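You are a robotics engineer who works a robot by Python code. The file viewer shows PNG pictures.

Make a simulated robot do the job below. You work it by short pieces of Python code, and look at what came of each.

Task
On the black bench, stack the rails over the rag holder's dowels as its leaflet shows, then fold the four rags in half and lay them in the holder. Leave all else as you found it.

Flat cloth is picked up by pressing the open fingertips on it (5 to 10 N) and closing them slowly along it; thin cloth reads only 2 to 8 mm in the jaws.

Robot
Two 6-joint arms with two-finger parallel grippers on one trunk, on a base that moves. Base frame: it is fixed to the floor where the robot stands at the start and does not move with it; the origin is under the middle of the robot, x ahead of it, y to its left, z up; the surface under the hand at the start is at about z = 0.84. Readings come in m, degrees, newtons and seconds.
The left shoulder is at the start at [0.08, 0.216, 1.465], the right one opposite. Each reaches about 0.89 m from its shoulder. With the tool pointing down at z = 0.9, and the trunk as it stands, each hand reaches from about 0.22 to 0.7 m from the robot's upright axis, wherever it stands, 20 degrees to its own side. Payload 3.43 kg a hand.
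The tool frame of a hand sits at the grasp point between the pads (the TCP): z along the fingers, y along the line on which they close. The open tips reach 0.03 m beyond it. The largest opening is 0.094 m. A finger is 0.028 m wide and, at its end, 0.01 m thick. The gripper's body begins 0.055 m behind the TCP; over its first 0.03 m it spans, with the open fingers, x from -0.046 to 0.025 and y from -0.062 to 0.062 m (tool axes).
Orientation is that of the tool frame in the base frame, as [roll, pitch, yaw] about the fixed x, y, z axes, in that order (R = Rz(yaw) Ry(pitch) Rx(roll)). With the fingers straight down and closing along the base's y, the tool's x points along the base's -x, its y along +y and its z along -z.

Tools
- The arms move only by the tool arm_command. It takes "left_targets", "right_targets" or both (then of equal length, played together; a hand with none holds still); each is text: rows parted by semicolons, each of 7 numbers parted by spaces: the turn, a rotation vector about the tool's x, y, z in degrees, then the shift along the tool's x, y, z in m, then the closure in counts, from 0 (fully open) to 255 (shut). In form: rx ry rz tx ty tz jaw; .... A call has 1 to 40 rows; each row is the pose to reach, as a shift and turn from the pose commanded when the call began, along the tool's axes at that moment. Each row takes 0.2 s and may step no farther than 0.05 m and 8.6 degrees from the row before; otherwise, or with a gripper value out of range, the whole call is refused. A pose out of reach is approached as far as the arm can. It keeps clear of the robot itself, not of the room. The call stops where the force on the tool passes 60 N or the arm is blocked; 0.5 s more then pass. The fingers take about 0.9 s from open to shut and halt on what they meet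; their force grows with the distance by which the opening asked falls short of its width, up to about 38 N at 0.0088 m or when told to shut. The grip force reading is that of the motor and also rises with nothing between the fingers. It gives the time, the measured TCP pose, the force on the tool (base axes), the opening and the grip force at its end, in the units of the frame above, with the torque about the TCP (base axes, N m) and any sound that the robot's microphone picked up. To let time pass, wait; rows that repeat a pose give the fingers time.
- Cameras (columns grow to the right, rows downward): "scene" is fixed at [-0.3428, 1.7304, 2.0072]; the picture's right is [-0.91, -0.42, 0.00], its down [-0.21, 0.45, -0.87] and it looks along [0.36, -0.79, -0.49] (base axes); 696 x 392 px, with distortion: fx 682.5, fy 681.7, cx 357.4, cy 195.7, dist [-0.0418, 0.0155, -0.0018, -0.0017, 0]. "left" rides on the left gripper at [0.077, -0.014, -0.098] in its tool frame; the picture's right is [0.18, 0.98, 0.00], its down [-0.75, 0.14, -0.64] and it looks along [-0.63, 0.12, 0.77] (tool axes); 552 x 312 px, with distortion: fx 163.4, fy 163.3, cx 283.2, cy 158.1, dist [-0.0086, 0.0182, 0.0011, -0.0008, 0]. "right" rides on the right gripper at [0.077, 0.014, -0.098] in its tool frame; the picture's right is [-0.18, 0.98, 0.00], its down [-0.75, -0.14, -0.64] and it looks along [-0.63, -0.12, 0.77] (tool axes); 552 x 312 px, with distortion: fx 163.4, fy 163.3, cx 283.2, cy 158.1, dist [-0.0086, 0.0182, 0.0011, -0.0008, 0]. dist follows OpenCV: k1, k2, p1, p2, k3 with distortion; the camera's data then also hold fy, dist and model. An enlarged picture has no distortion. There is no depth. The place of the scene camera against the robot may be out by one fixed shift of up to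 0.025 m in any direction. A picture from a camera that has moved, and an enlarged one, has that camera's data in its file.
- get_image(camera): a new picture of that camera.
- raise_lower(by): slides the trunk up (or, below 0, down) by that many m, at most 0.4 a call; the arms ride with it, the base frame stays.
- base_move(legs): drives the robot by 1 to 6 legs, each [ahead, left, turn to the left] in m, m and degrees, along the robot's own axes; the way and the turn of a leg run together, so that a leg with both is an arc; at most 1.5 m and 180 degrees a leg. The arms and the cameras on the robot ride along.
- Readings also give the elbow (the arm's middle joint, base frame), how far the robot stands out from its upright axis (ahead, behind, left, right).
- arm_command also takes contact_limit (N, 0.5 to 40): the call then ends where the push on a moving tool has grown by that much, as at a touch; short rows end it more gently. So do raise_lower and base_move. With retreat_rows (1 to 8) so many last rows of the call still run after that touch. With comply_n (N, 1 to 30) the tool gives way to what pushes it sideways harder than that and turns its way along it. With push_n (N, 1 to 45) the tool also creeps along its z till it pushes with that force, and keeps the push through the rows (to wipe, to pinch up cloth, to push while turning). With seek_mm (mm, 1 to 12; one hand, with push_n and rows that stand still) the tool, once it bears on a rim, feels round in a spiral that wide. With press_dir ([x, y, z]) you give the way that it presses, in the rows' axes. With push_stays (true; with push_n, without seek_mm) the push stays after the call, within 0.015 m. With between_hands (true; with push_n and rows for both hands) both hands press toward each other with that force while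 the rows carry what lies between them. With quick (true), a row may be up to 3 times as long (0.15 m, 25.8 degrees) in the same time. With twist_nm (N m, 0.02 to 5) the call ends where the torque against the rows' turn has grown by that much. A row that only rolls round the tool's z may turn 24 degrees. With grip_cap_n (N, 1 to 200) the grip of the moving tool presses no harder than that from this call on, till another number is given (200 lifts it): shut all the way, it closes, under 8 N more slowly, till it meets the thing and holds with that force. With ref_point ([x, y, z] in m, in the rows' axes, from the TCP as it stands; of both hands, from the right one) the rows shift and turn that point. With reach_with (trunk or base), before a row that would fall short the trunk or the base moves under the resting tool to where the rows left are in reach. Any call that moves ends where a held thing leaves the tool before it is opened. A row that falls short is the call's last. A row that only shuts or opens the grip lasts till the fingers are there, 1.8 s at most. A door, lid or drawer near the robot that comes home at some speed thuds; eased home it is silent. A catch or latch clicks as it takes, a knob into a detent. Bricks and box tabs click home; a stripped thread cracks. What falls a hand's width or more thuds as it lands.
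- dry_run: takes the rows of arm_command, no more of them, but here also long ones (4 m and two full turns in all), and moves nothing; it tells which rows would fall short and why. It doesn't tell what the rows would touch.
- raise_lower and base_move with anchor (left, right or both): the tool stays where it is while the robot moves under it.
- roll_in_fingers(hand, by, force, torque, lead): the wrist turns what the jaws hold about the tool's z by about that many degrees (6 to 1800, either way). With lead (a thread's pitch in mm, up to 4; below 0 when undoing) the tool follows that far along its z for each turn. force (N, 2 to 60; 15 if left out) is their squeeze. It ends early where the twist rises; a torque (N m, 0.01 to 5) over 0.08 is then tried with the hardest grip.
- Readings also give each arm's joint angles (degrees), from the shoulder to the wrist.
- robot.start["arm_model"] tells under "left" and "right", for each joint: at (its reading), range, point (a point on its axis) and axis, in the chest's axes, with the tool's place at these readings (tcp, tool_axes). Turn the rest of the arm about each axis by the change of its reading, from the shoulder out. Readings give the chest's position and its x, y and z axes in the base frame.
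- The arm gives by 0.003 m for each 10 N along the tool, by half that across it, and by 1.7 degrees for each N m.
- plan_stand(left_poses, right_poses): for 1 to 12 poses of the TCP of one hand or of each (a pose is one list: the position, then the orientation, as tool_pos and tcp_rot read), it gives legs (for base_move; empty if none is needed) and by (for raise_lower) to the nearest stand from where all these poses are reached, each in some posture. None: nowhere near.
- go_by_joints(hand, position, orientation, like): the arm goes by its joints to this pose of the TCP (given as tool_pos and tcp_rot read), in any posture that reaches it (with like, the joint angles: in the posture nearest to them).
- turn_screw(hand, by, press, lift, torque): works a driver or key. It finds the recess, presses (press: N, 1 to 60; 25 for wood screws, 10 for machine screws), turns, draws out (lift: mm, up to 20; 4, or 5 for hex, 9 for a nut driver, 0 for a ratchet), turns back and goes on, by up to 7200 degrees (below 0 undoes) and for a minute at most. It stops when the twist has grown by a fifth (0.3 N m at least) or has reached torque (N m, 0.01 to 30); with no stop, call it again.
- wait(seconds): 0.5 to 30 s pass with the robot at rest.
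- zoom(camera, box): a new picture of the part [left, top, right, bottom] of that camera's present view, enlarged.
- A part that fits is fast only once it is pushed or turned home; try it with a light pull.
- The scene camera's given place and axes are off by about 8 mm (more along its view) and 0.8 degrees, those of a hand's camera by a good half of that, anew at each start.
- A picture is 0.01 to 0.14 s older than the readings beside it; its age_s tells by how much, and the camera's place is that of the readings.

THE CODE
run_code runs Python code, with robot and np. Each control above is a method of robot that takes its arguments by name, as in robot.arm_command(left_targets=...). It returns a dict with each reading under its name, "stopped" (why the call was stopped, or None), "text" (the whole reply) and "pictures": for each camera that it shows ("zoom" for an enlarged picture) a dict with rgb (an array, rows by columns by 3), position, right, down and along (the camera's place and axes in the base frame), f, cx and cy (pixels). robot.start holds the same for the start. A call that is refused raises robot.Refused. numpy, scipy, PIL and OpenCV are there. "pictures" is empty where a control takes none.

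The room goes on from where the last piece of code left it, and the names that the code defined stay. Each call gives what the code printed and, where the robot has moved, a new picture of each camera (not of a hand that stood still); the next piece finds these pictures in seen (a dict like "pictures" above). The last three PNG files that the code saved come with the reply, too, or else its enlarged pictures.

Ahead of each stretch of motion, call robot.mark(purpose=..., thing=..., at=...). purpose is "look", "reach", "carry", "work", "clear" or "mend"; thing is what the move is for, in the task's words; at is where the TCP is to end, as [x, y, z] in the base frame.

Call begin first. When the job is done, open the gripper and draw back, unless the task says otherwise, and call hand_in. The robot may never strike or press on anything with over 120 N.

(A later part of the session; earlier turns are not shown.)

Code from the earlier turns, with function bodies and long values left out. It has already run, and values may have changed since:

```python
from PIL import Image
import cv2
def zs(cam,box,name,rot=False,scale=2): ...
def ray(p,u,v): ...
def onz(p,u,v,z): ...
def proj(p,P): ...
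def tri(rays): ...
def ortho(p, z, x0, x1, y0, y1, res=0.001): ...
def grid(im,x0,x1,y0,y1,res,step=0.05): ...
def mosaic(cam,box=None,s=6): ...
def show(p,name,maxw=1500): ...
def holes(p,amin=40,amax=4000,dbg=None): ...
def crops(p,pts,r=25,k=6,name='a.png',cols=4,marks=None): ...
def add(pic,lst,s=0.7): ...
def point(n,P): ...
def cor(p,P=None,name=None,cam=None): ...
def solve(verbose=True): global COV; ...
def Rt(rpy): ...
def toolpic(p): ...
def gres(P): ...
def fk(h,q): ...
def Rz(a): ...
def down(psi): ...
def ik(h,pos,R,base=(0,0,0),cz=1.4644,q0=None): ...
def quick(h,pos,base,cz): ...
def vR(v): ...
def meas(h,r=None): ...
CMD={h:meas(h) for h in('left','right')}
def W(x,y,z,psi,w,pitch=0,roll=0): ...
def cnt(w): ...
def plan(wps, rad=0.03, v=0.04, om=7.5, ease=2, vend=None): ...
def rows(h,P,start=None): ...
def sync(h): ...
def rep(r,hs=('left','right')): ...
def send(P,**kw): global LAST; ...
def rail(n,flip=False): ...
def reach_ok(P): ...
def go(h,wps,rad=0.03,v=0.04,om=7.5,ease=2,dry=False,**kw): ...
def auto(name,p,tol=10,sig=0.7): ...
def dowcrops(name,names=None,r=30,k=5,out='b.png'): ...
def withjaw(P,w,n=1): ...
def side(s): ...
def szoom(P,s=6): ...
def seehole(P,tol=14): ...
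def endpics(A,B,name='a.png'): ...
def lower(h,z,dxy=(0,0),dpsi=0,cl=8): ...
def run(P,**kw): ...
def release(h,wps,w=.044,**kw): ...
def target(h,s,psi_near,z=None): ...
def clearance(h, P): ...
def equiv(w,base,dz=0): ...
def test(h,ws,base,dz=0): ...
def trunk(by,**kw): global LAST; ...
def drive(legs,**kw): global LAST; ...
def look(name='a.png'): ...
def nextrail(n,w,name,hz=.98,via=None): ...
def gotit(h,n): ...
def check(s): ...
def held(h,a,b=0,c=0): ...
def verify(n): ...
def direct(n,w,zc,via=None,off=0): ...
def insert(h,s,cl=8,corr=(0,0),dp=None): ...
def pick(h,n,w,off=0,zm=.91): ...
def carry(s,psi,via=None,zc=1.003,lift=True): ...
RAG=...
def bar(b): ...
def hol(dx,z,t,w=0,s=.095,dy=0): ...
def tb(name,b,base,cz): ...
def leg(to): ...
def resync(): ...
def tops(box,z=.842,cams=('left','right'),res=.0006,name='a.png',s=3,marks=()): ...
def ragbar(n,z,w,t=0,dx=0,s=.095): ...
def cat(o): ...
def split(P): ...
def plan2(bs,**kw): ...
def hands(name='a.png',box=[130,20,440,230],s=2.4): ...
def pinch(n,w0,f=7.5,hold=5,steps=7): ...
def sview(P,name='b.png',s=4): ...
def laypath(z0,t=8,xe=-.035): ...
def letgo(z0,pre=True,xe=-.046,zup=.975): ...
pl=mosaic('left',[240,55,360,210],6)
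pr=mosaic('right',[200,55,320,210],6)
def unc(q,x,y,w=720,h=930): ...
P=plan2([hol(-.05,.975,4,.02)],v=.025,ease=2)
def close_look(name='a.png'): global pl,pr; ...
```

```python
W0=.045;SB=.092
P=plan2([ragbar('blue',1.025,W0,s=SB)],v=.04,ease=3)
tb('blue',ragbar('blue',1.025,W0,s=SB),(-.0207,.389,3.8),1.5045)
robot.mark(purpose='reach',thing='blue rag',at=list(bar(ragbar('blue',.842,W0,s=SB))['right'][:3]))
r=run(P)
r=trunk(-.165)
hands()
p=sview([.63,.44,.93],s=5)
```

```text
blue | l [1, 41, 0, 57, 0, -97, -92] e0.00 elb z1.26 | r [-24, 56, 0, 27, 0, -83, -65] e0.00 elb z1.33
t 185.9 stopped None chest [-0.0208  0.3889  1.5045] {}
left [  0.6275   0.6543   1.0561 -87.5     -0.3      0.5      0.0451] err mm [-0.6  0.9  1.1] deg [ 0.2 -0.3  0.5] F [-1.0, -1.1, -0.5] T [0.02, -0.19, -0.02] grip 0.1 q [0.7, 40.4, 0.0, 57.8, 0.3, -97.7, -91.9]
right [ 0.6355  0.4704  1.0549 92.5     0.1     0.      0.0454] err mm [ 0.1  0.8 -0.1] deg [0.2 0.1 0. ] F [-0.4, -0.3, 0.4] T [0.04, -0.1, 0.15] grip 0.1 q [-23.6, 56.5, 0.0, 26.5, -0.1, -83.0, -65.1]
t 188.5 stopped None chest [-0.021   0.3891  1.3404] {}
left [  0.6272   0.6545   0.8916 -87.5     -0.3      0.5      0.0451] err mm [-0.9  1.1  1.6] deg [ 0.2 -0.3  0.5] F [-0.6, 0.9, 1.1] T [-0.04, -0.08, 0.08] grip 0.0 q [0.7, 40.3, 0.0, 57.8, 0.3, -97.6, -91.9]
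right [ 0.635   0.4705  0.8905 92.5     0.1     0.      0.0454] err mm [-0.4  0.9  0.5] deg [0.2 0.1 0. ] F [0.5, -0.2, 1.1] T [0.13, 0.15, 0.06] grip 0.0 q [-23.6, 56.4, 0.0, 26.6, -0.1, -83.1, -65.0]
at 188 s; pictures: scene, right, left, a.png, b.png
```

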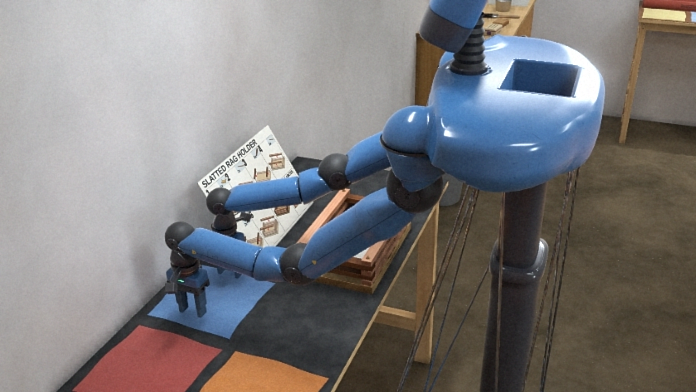

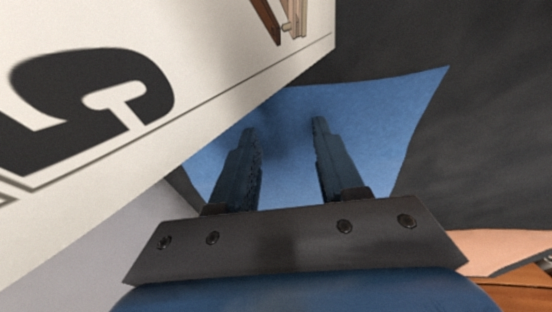

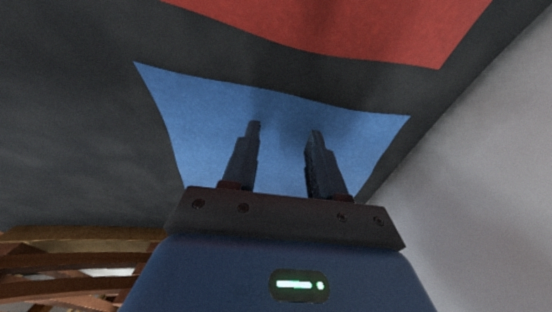

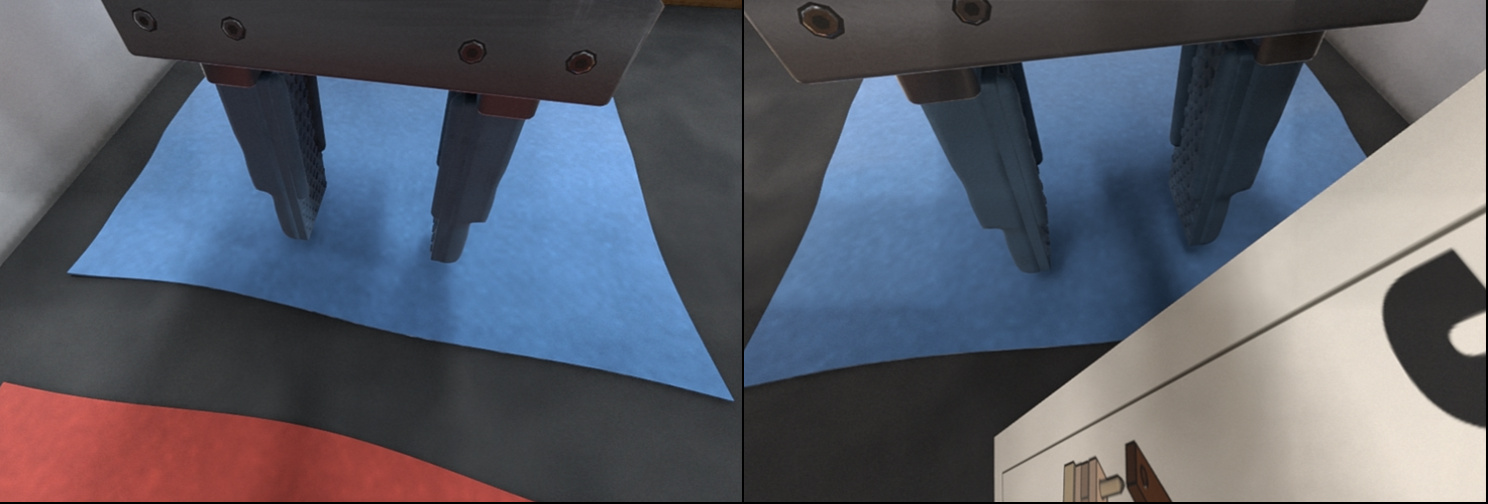

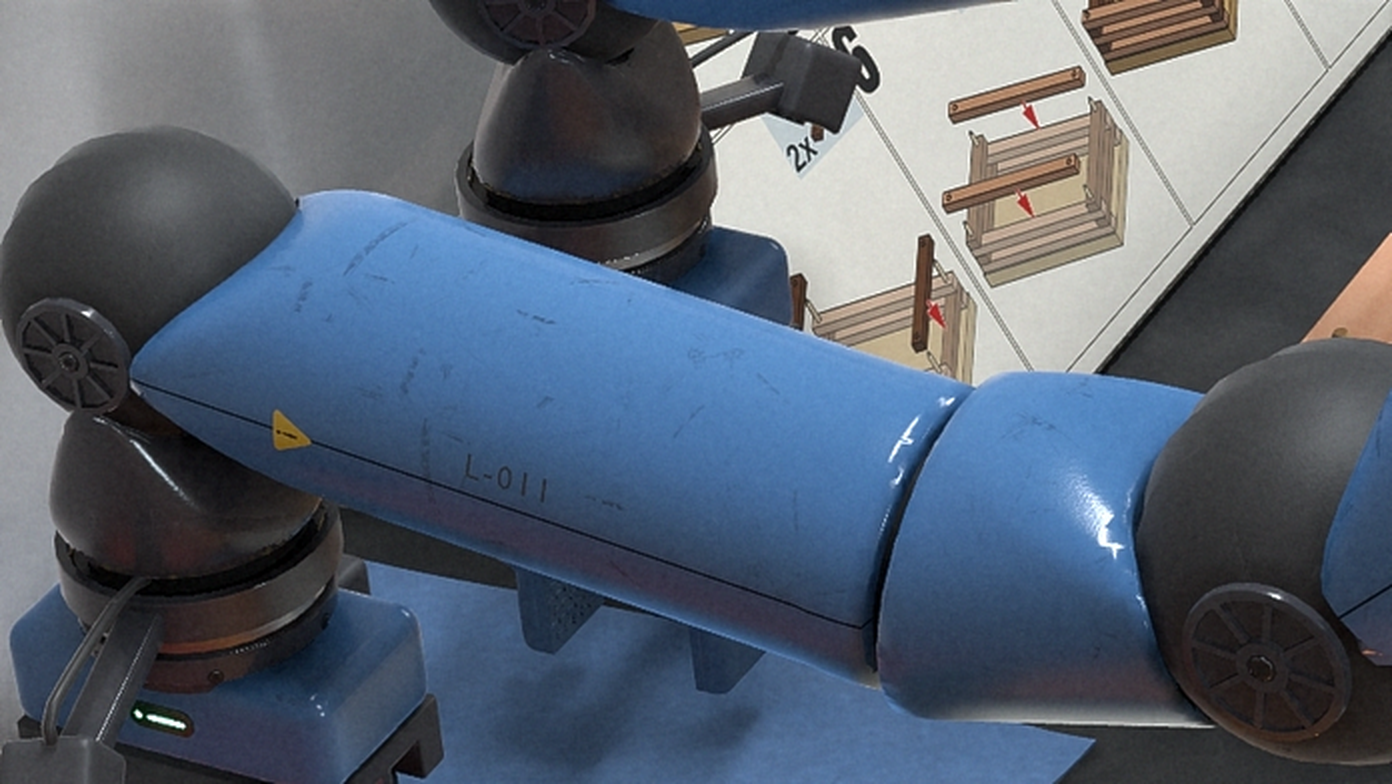

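```python
r=trunk(-.015,contact_limit=6);assert not r['stopped']
pinch('blue',W0,steps=6);hands()
```

```text
t 190.0 stopped None chest [-0.0204  0.3893  1.3251] {}
left [  0.6277   0.6547   0.8758 -87.5     -0.3      0.5      0.0451] err mm [-0.4  1.3  0.8] deg [ 0.2 -0.3  0.5] F [-0.5, -0.3, -0.6] T [0.05, 0.01, 0.14] grip 0.1 q [0.7, 40.4, 0.0, 57.7, 0.3, -97.6, -91.9]
right [ 0.636   0.4703  0.8746 92.5     0.1     0.      0.0454] err mm [ 0.6  0.7 -0.4] deg [0.2 0.1 0. ] F [1.2, -0.9, 2.1] T [0.28, 0.28, 0.15] grip 0.0 q [-23.6, 56.7, 0.0, 26.0, -0.1, -82.7, -65.1]
t 191.3 stopped None chest [-0.0226  0.3886  1.3253] {}
left [  0.6279   0.6546   0.8714 -87.4     -0.1      0.5      0.0451] err mm [-0.2  1.2 -3.6] deg [ 0.3 -0.1  0.5] F [-0.5, -0.2, 6.3] T [0.16, 0.06, 0.18] grip 0.0 q [0.7, 40.8, 0.0, 55.9, 0.2, -96.3, -91.9]
right [ 0.6354  0.4701  0.8723 92.5     0.1    -0.1     0.0445] err mm [-0.   0.5 -2.7] deg [ 0.2  0.1 -0.1] F [-0.3, -1.4, 8.7] T [0.17, 0.3, 0.16] grip 1.7 q [-23.6, 58.0, 0.0, 22.6, -0.1, -80.7, -65.1]
[]
t 198.7 stopped None chest [-0.0228  0.3885  1.3252] {}
left [  0.6268   0.6543   0.8713 -87.7      0.       0.3      0.0076] err mm [-1.3  0.9 -3.7] deg [0.  0.  0.3] F [-4.5, -0.7, 7.5] T [0.06, -0.11, 0.16] grip 10.7 q [0.6, 40.8, 0.0, 55.9, 0.0, -96.5, -92.1]
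right [ 0.6351  0.4708  0.8723 92.4     0.1    -0.3     0.0022] err mm [-0.3  1.2 -2.7] deg [ 0.1  0.1 -0.3] F [0.3, 1.0, 7.1] T [-0.11, 0.25, 0.06] grip 37.7 q [-23.7, 57.6, 0.0, 23.4, -0.2, -80.9, -64.9]
[]
at 199 s; pictures: scene, right, left, a.png
```

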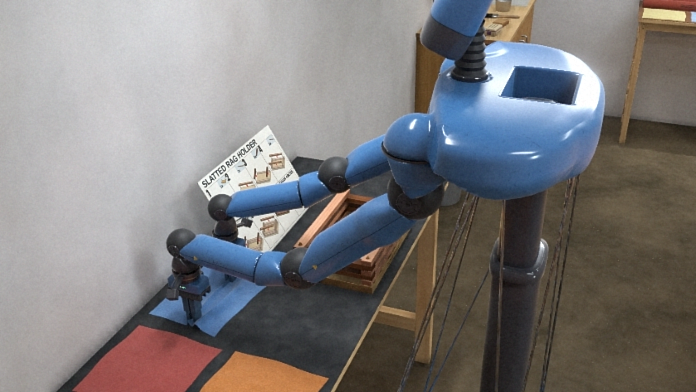

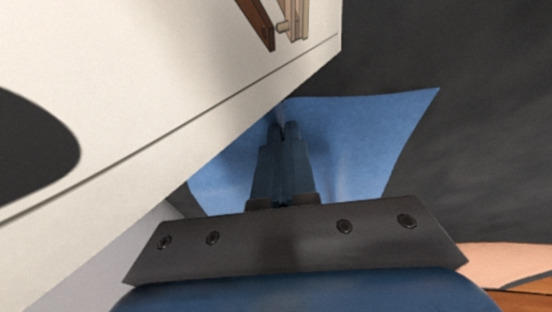

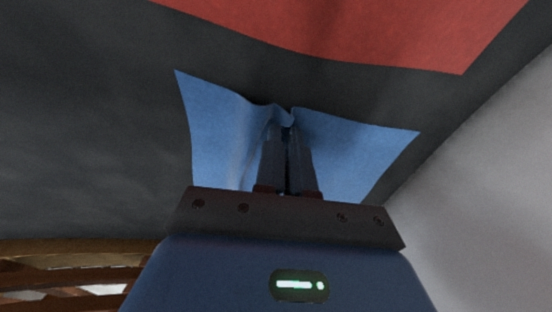

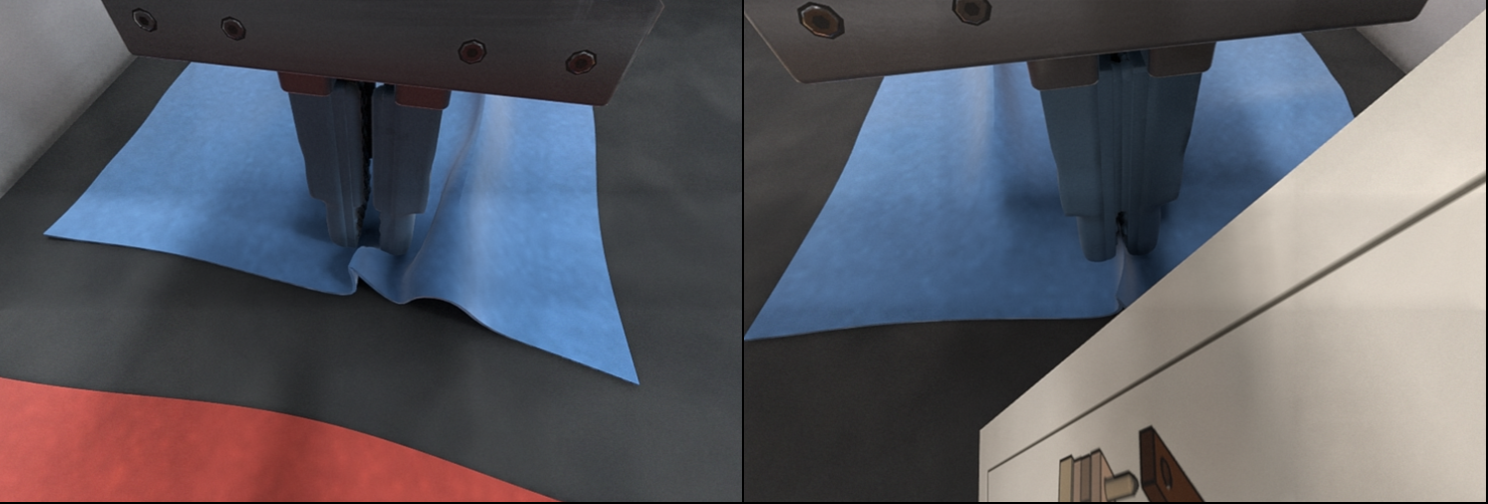

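```python
print(r['text'])
a=mosaic('left',[240,85,332,165],6)['rgb'][::-1,::-1];b=mosaic('right',[236,85,328,165],6)['rgb'][::-1,::-1]
g=lambda x:(255*(cv2.resize(x,(740,640))/255.)**.6).astype('u1')
Image.fromarray(np.hstack([g(a),g(b)])).save('a.png')
p=sview([.63,.64,.86],s=6)
tops((.48,.78,.40,.72),res=.0005,name='c.png',marks=RAG['blue'])
```

```text
time: 190.0
left_tool_pos: [0.6277, 0.6547, 0.8758]
left_tcp_rot: [179.5, 0.3, 92.5]
left_wrist_force: [-0.5, -0.3, -0.6]
left_torque: [0.05, 0.01, 0.14]
left_grip_width: 0.0451
left_finger_force: 0.1
left_joint angles: [0.7, 40.4, 0.0, 57.7, 0.3, -97.6, -91.9]
left_elbow: [0.307, 0.63, 1.073]
right_tool_pos: [0.636, 0.4703, 0.8746]
right_tcp_rot: [180.0, -0.1, -87.5]
right_wrist_force: [1.2, -0.9, 2.1]
right_torque: [0.28, 0.28, 0.15]
right_grip_width: 0.0454
right_finger_force: 0.0
right_joint angles: [-23.6, 56.7, 0.0, 26.0, -0.1, -82.7, -65.1]
right_elbow: [0.36, 0.328, 1.157]
trunk travel left (down, up): [-0.656, 0.184]
robot x, y, heading: [-0.0233, 0.3866, 3.9]
stands out: [0.71, 0.36, 0.36, 0.36]
chest position: [-0.0204, 0.3893, 1.3251]
chest axes: [[0.9978, 0.0661, -0.0004], [-0.0661, 0.9978, -0.0001], [0.0004, 0.0001, 1.0]]
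at 199 s; pictures: a.png, b.png, c.png
```

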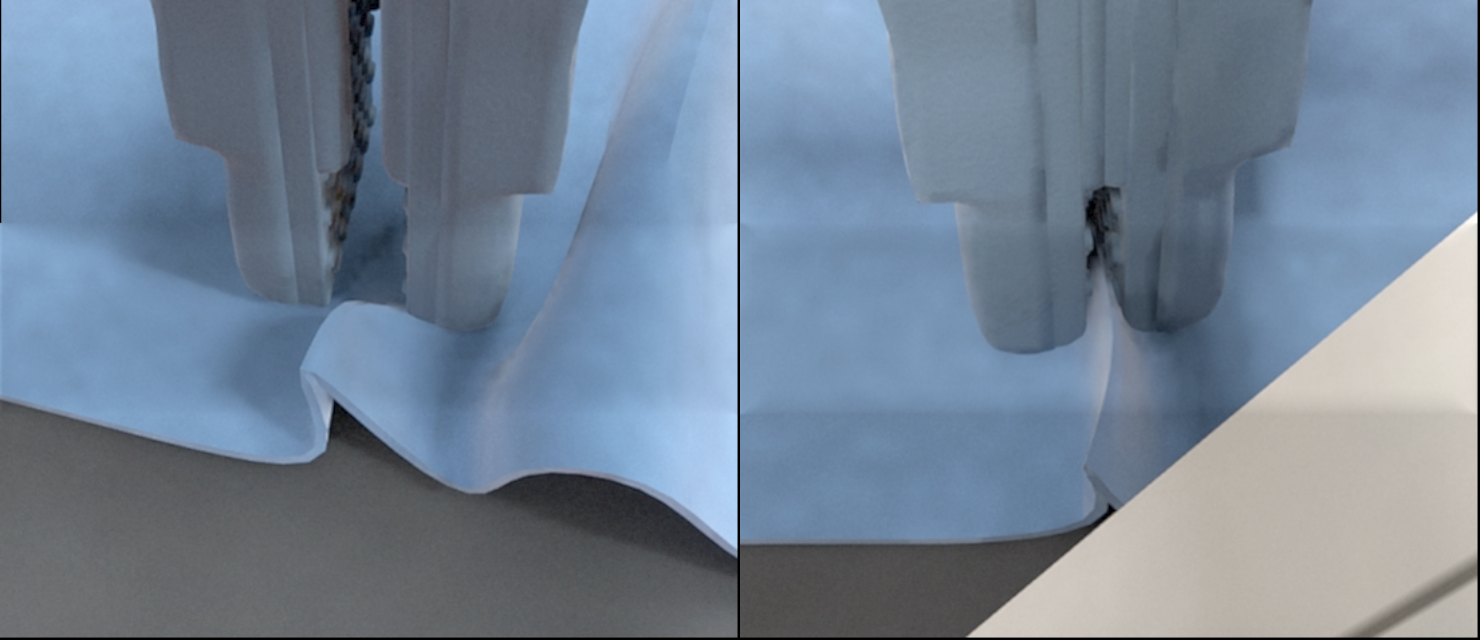

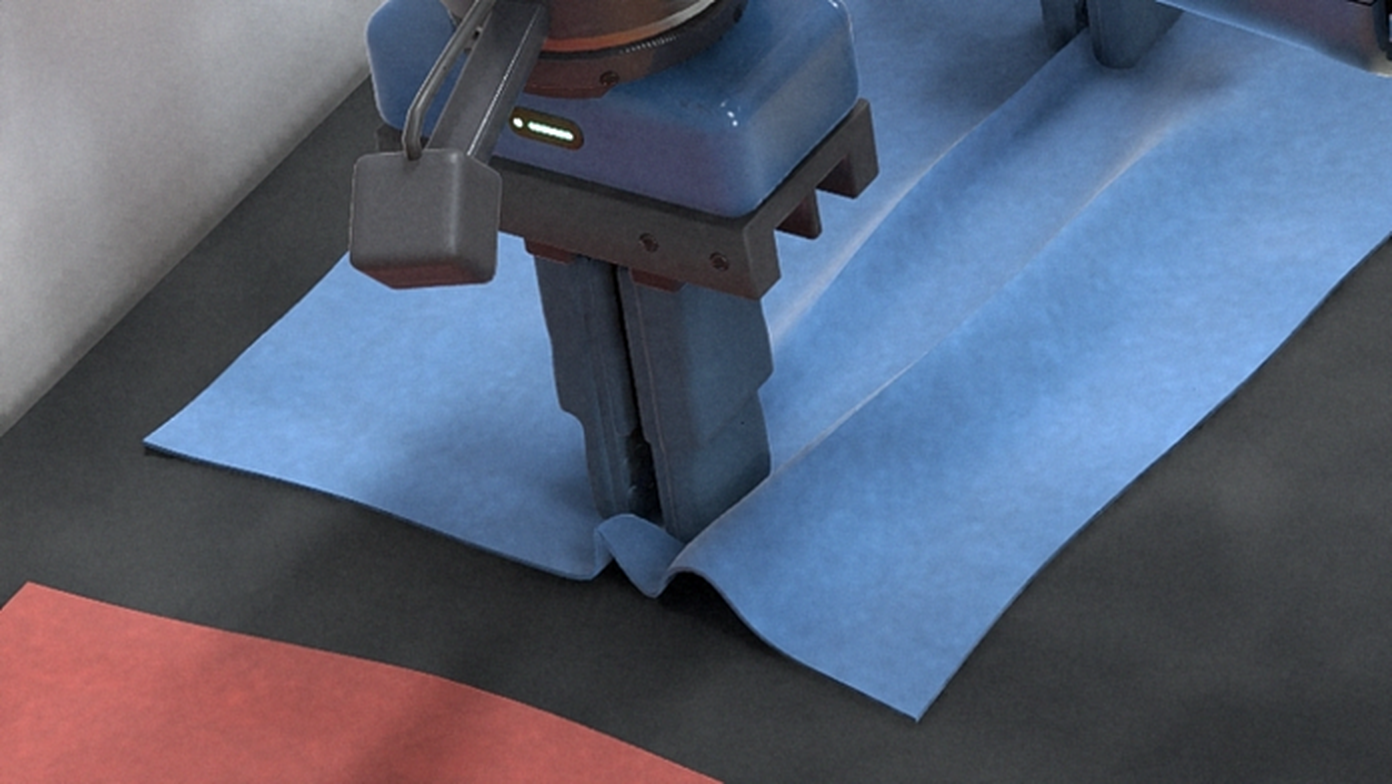

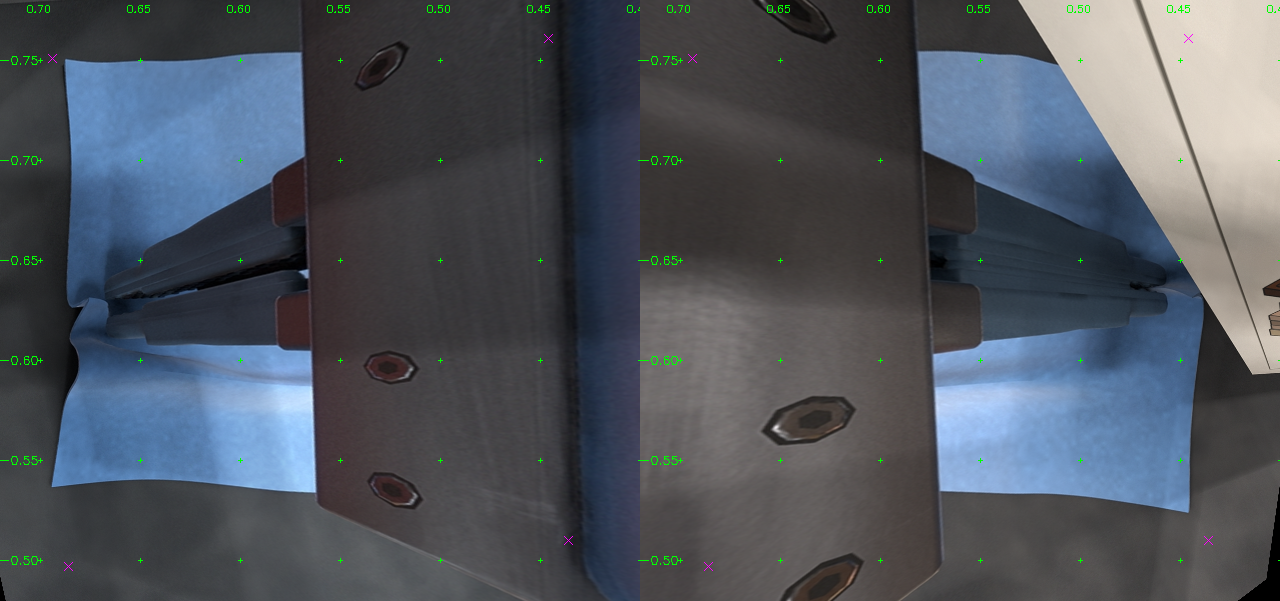

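```python
c=CMD['left'].copy();c[6]=.008
up=c.copy();up[2]=.880;t=c.copy();t[2]=.897;t[6]=.058;t[5]=-.3
robot.mark(purpose='mend',thing='blue rag',at=list(t[:3]))
r=run({'left':plan([c,up,t],rad=.004,v=.012,ease=1)})
p=sview([.63,.64,.86],s=6);hands()
tops((.48,.78,.40,.72),res=.0005,name='c.png',marks=RAG['blue'],cams=('left','scene'),s=4)
```

```text
t 200.6 stopped None chest [-0.0219  0.3889  1.3252] {}
left [  0.6272   0.6548   0.8944 -87.7      0.       0.4      0.0577] err mm [-0.9  1.4 -2.6] deg [0.  0.  0.7] F [0.7, -1.2, -1.8] T [0.08, 0.01, -0.04] grip 0.1 q [0.7, 40.8, 0.0, 60.1, 0.0, -100.6, -92.1]
at 201 s; pictures: scene, left, b.png, a.png, c.png
```

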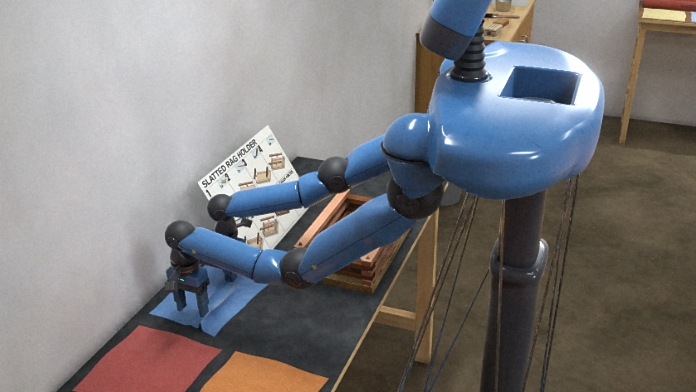

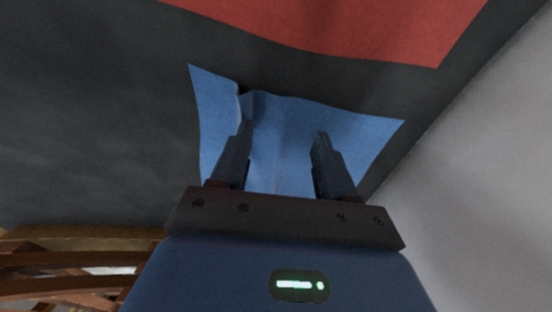

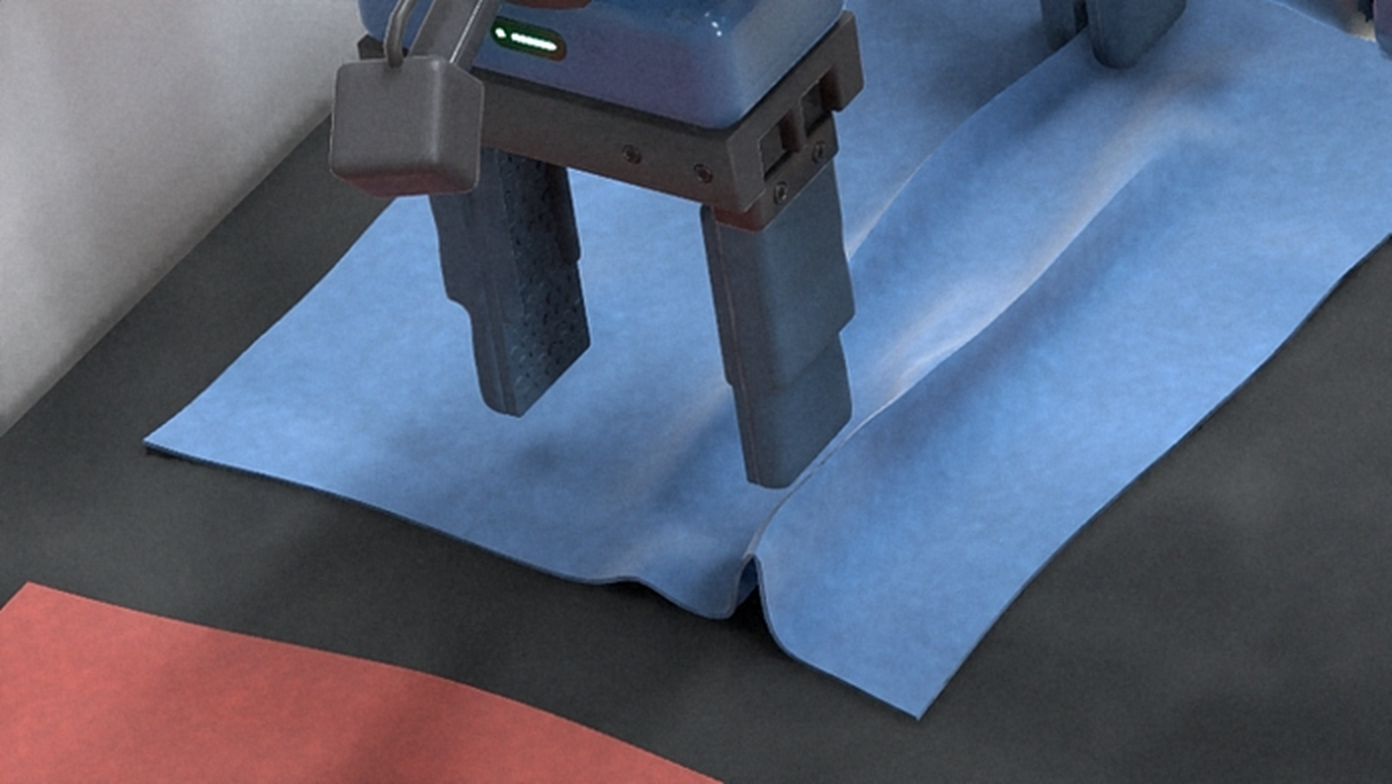

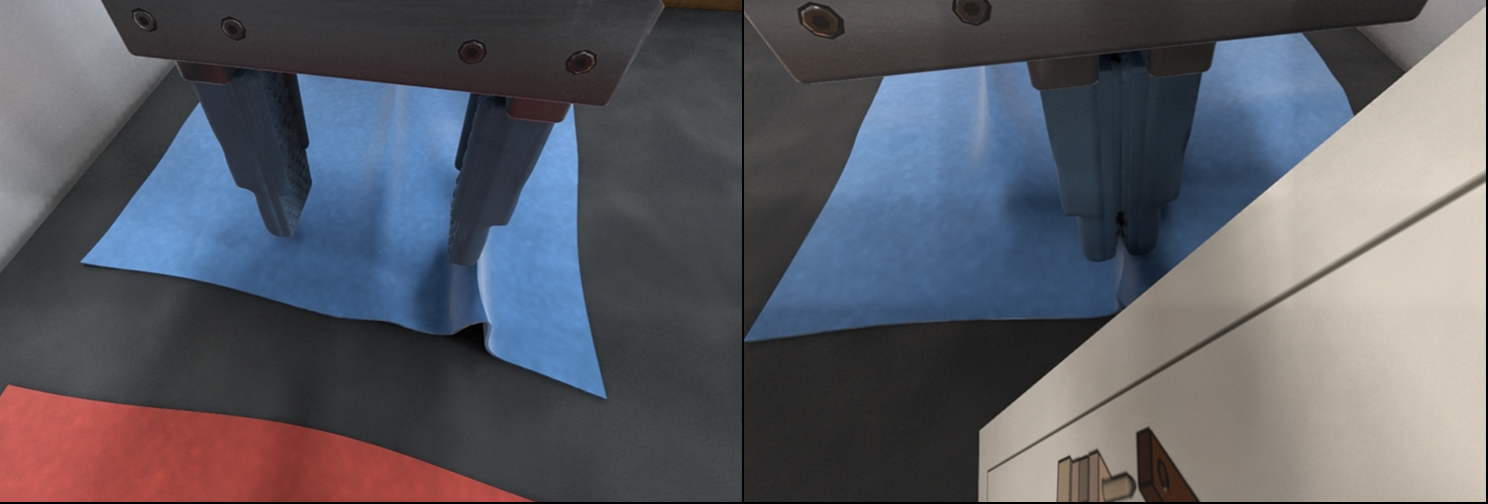

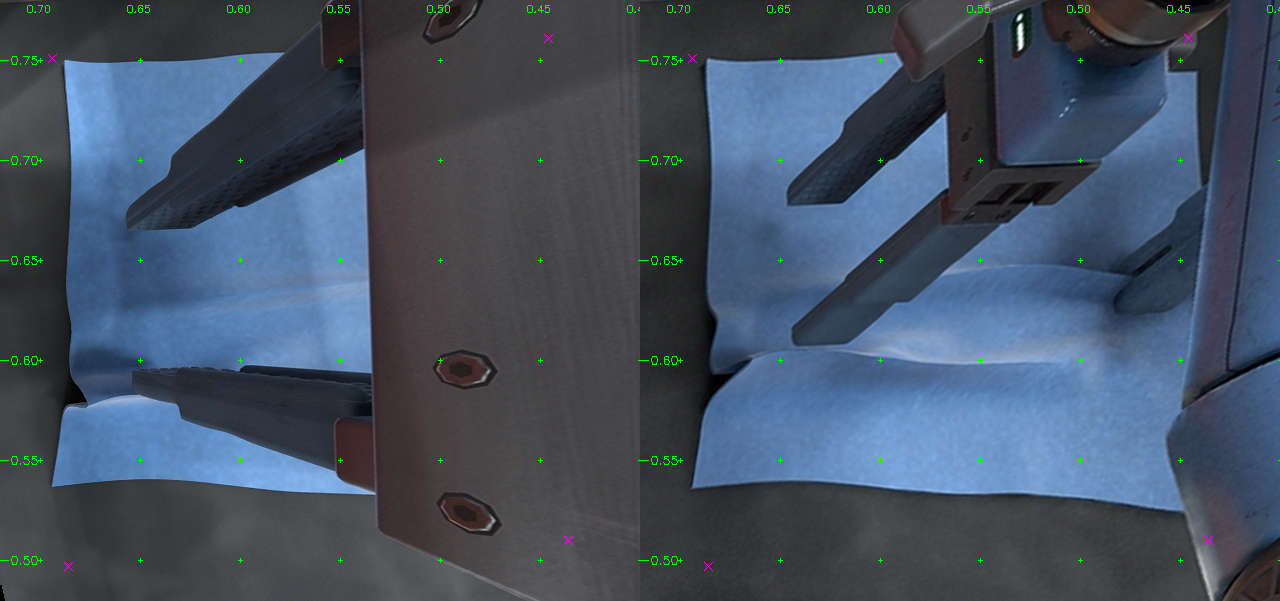

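```python
CMD['left'][2]=meas('left')[2]-.0008
c=CMD['left'].copy();u=np.array([np.cos(np.radians(2.3)),np.sin(np.radians(2.3))])
a=c.copy();a[:2]+=u*(.595-c[0]);a[6]=.060;a[2]=.90
b=a.copy();b[2]=.8745
robot.mark(purpose='mend',thing='blue rag',at=list(b[:3]))
r=run({'left':plan([c,a,b],rad=.008,v=.016,ease=1)})
b=CMD['left'].copy();P=[b]*3
for f in np.linspace(0,1,6)[1:]:
    q=b.copy();q[6]=.060+.034*f;q[:2]-=u*.018*f;P.append(q)
P.append(P[-1])
r=send({'left':np.array(P)},push_n=5)
CMD['left'][2]=meas('left')[2]-.0003*r['left_wrist_force'][2]
p=sview([.63,.64,.86],s=6)
tops((.48,.78,.40,.72),res=.0005,name='c.png',marks=RAG['blue'],cams=('left','scene'),s=4)
```

```text
t 202.0 stopped None chest [-0.0219  0.3889  1.3252] {}
left [  0.5945   0.6535   0.875  -87.7     -0.2     -0.       0.0608] err mm [-0.5  1.4  0.5] deg [ 0.  -0.2  0.3] F [0.0, -1.1, -0.6] T [0.2, -0.06, 0.11] grip 0.0 q [0.8, 34.2, 0.0, 68.4, 0.2, -102.7, -92.3]
t 204.3 stopped None chest [-0.022   0.3889  1.3251] {}
left [  0.5762   0.653    0.8727 -87.7     -0.1      0.1      0.0941] err mm [-0.8  1.6 -1.8] deg [ 0.  -0.1  0.4] F [-0.4, -0.8, -1.8] T [0.29, -0.07, -0.06] grip 0.1 q [0.9, 30.8, 0.0, 73.9, 0.1, -104.6, -92.4]
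at 204 s; pictures: scene, left, b.png, c.png
```

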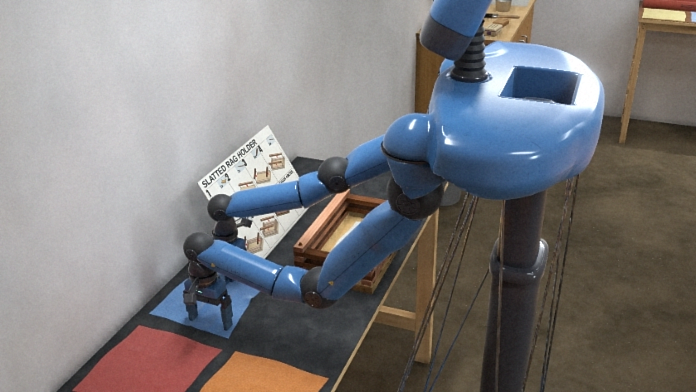

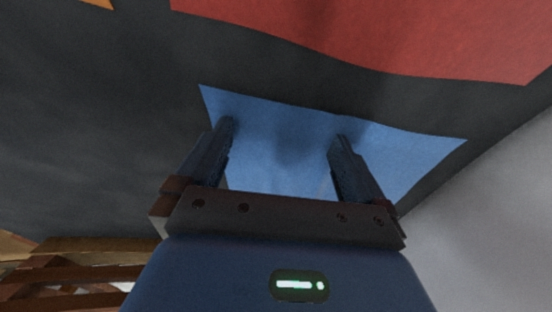

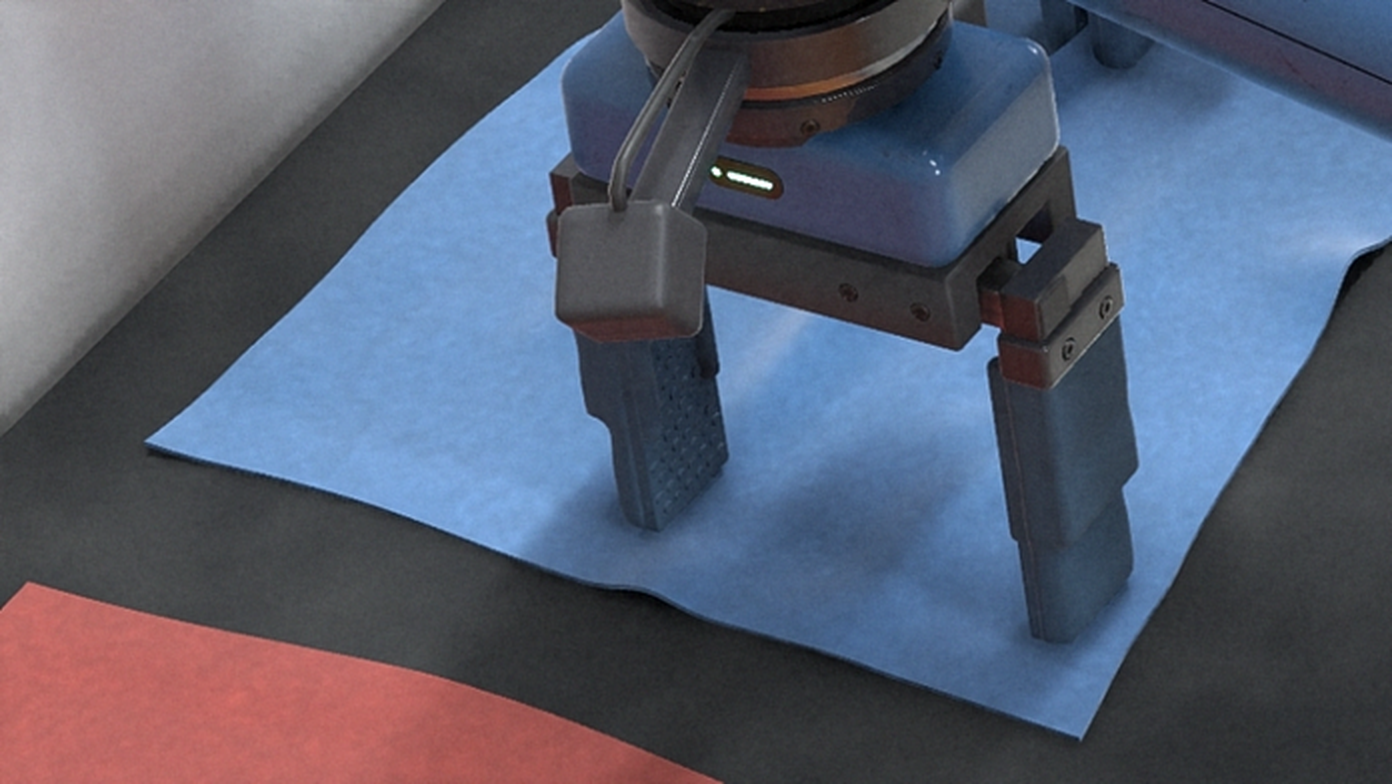

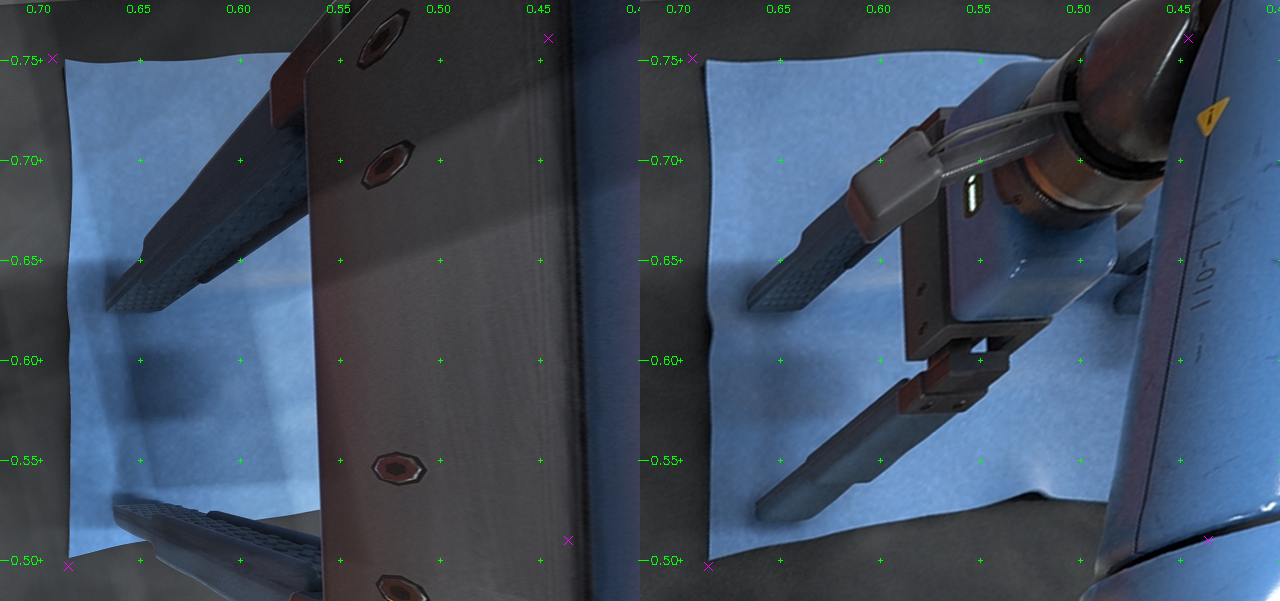

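```python
W0=.058
c=CMD['left'].copy();a=c.copy();a[2]=.888
t=bar(ragbar('blue',.845,W0,s=SB))['left'];t[0]=.627;t[1]=.652;t[5]=-.3;b=t.copy();b[2]=.888
robot.mark(purpose='mend',thing='blue rag',at=list(t[:3]))
r=run({'left':plan([c,a,b,t],rad=.008,v=.018,ease=1)})
def pinch(n,w0,f=7.5,hold=5,steps=7,hs=('left','right'),purpose='work'):
    robot.mark(purpose=purpose,thing=n+' rag',at=[*CMD[hs[-1]][:2],.871])
    r=send({h:np.array([CMD[h]]*hold) for h in hs},push_n=f)
    fz=[r[h+'_wrist_force'][2] for h in hs];assert min(fz)>3.5,fz
    r=send({h:np.array([np.r_[CMD[h][:6],w] for w in np.linspace(w0,0,steps+1)[1:]]) for h in hs},push_n=f)
    for h in hs: CMD[h][2]=meas(h)[2]-.0003*r[h+'_wrist_force'][2]-.0008
pinch('blue',W0,hs=('left',),purpose='mend')
def tips(name='a.png'):
    a=mosaic('left',[210,60,362,190],4)['rgb'][::-1,::-1];b=mosaic('right',[206,60,358,190],4)['rgb'][::-1,::-1]
    g=lambda x:(255*(cv2.resize(x,(740,640))/255.)**.7).astype('u1')
    Image.fromarray(np.hstack([g(a),g(b)])).save(name)
tips();p=sview([.63,.62,.86],s=5)
tops((.48,.78,.40,.72),res=.0005,name='c.png',marks=RAG['blue'],cams=('left','scene'),s=4)
```

```text
t 205.8 stopped None chest [-0.0219  0.389   1.3252] {}
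left [  0.6266   0.6533   0.8748 -87.7      0.       0.1      0.0582] err mm [-0.4  1.3 -0.2] deg [0.  0.  0.4] F [-1.6, -0.8, 1.4] T [0.07, -0.23, 0.16] grip 0.0 q [0.5, 40.7, 0.0, 56.8, 0.0, -97.4, -92.0]
t 206.9 stopped None chest [-0.0226  0.3886  1.3253] {}
left [  0.6267   0.6535   0.8713 -87.7      0.       0.1      0.0582] err mm [-0.3  1.5 -3.7] deg [0.  0.  0.4] F [-0.5, 0.9, 6.7] T [-0.11, 0.15, 0.22] grip 0.0 q [0.5, 40.8, 0.0, 55.9, 0.0, -96.6, -92.0]
t 210.3 stopped None chest [-0.0229  0.3886  1.3252] {}
left [  0.6273   0.6536   0.8712 -87.6      0.1      0.1      0.0022] err mm [ 0.3  1.6 -3.8] deg [0.1 0.1 0.4] F [-3.8, 0.4, 7.2] T [-0.07, -0.2, 0.12] grip 38.0 q [0.5, 41.0, 0.0, 55.4, -0.1, -96.5, -91.9]
at 210 s; pictures: scene, left, a.png, b.png, c.png
```

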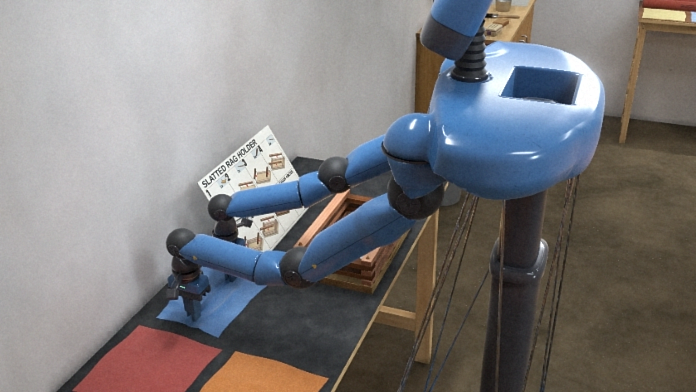

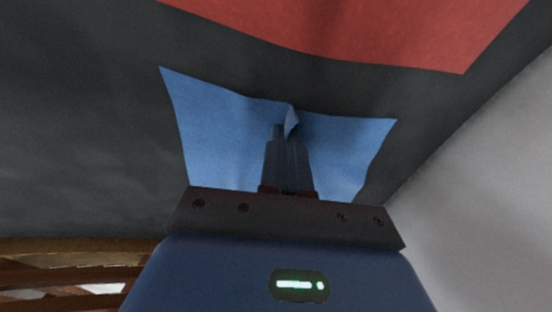

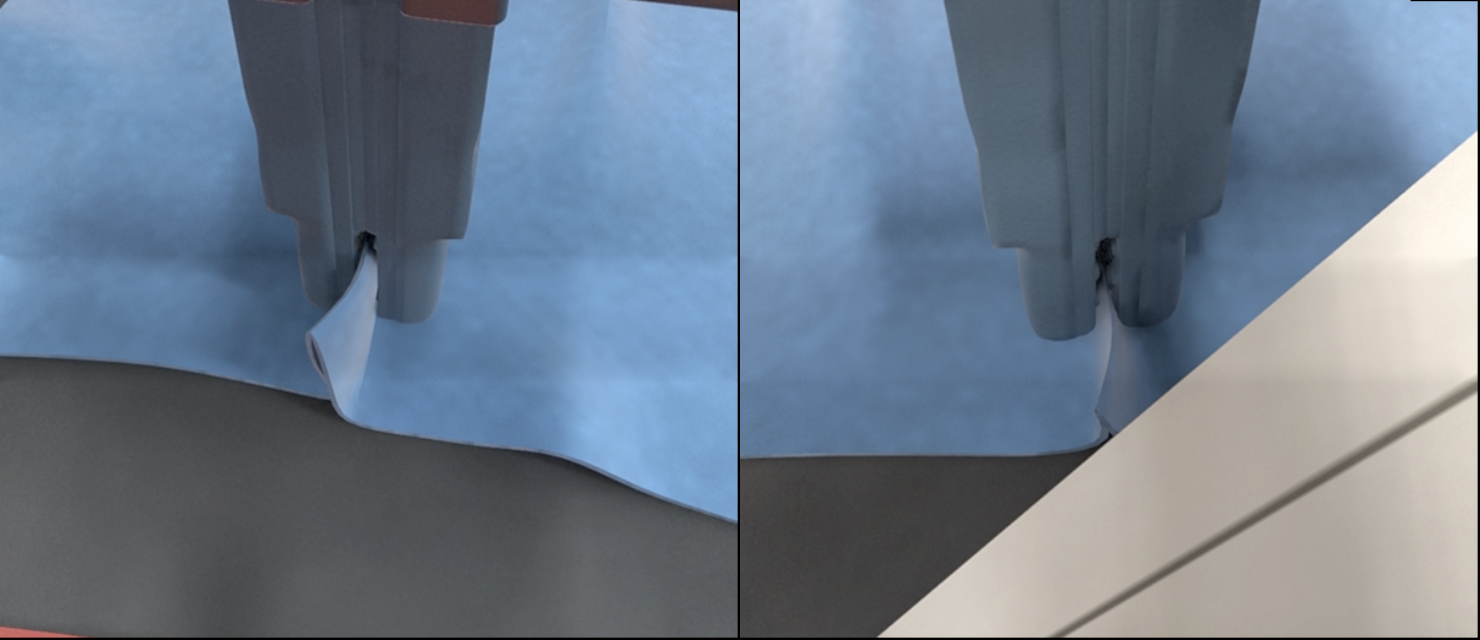

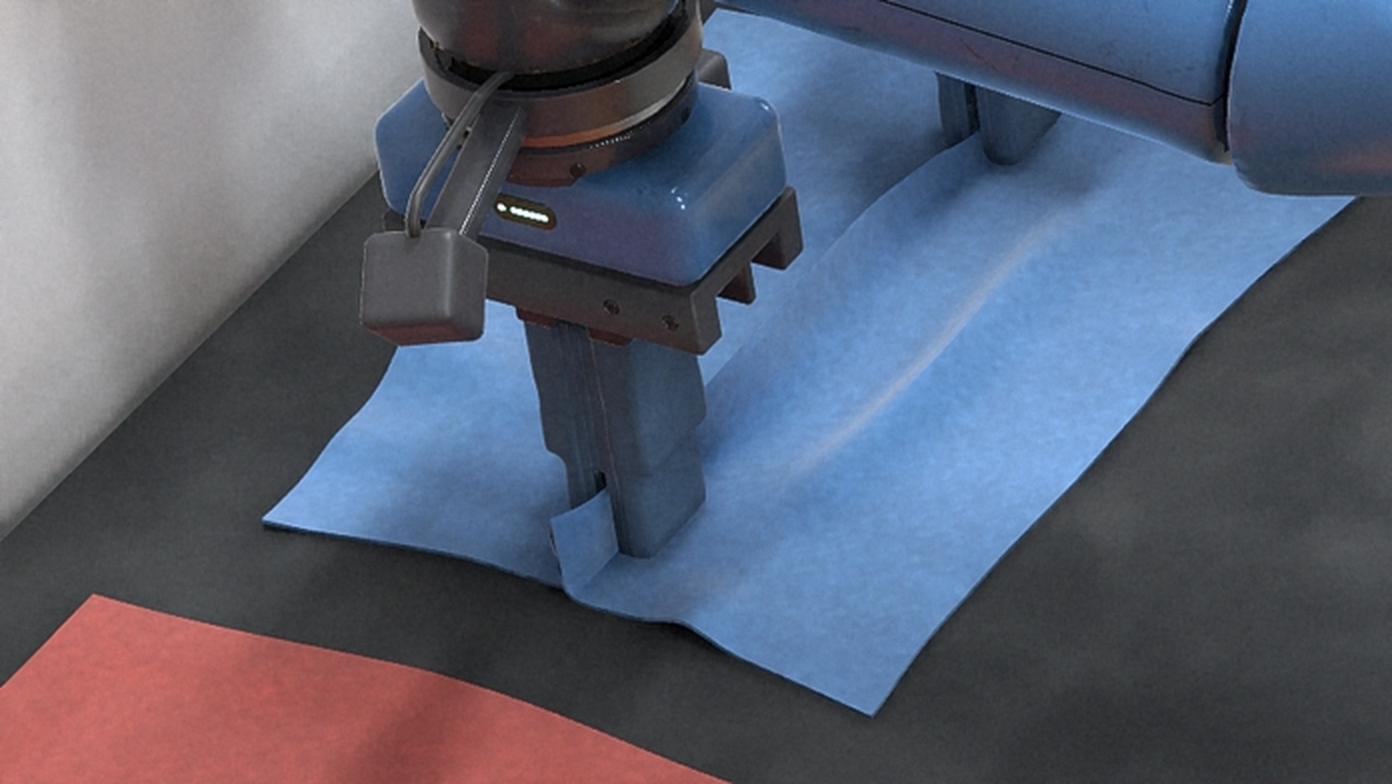

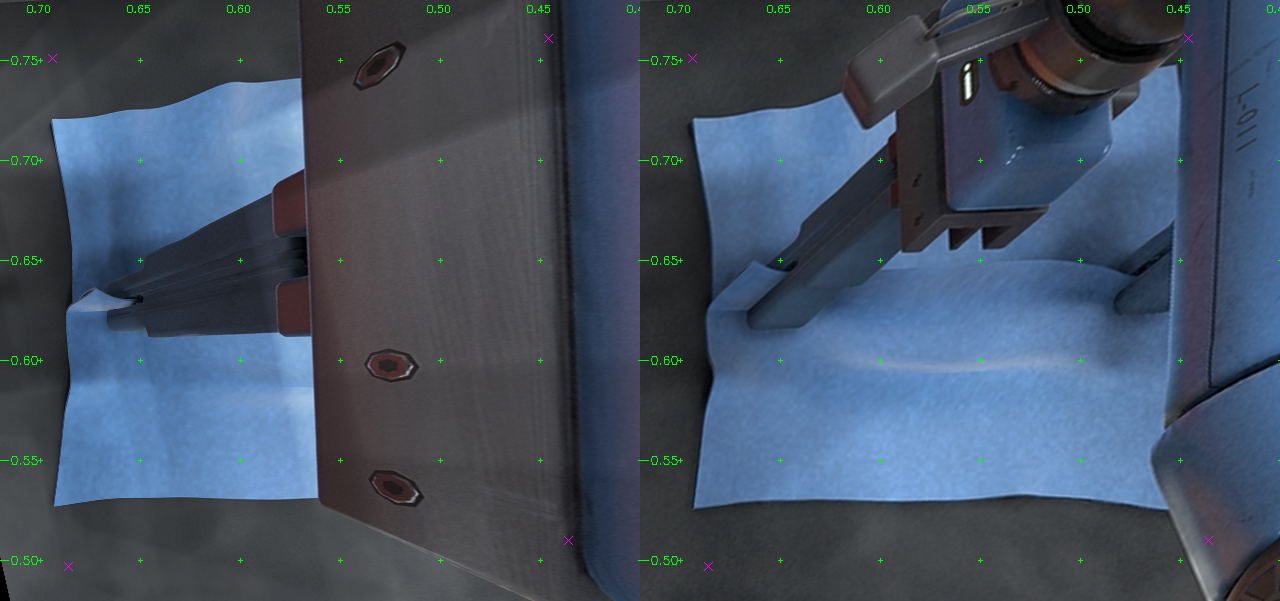

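```python
robot.mark(purpose='work',thing='blue rag',at=[.635,.471,1.05])
r=trunk(.179);hands();p=sview([.63,.56,.97])
```

```text
t 213.1 stopped None chest [-0.0201  0.3894  1.5034] {}
left [  0.6279   0.6535   1.0445 -87.6      0.1     -0.1      0.0022] err mm [ 0.9  1.5 -2.7] deg [0.1 0.1 0.2] F [-0.6, -1.0, -2.6] T [0.12, -0.08, -0.08] grip 38.1 q [0.5, 40.8, 0.0, 55.3, -0.1, -96.1, -91.8]
right [ 0.6362  0.4706  1.0461 92.4     0.1    -0.1     0.0022] err mm [ 0.8  1.  -3.1] deg [ 0.1  0.1 -0.1] F [-0.5, -0.6, -1.5] T [0.21, -0.03, 0.02] grip 38.3 q [-23.6, 57.7, 0.0, 22.7, -0.2, -80.3, -65.0]
at 214 s; pictures: scene, right, left, a.png, b.png
```

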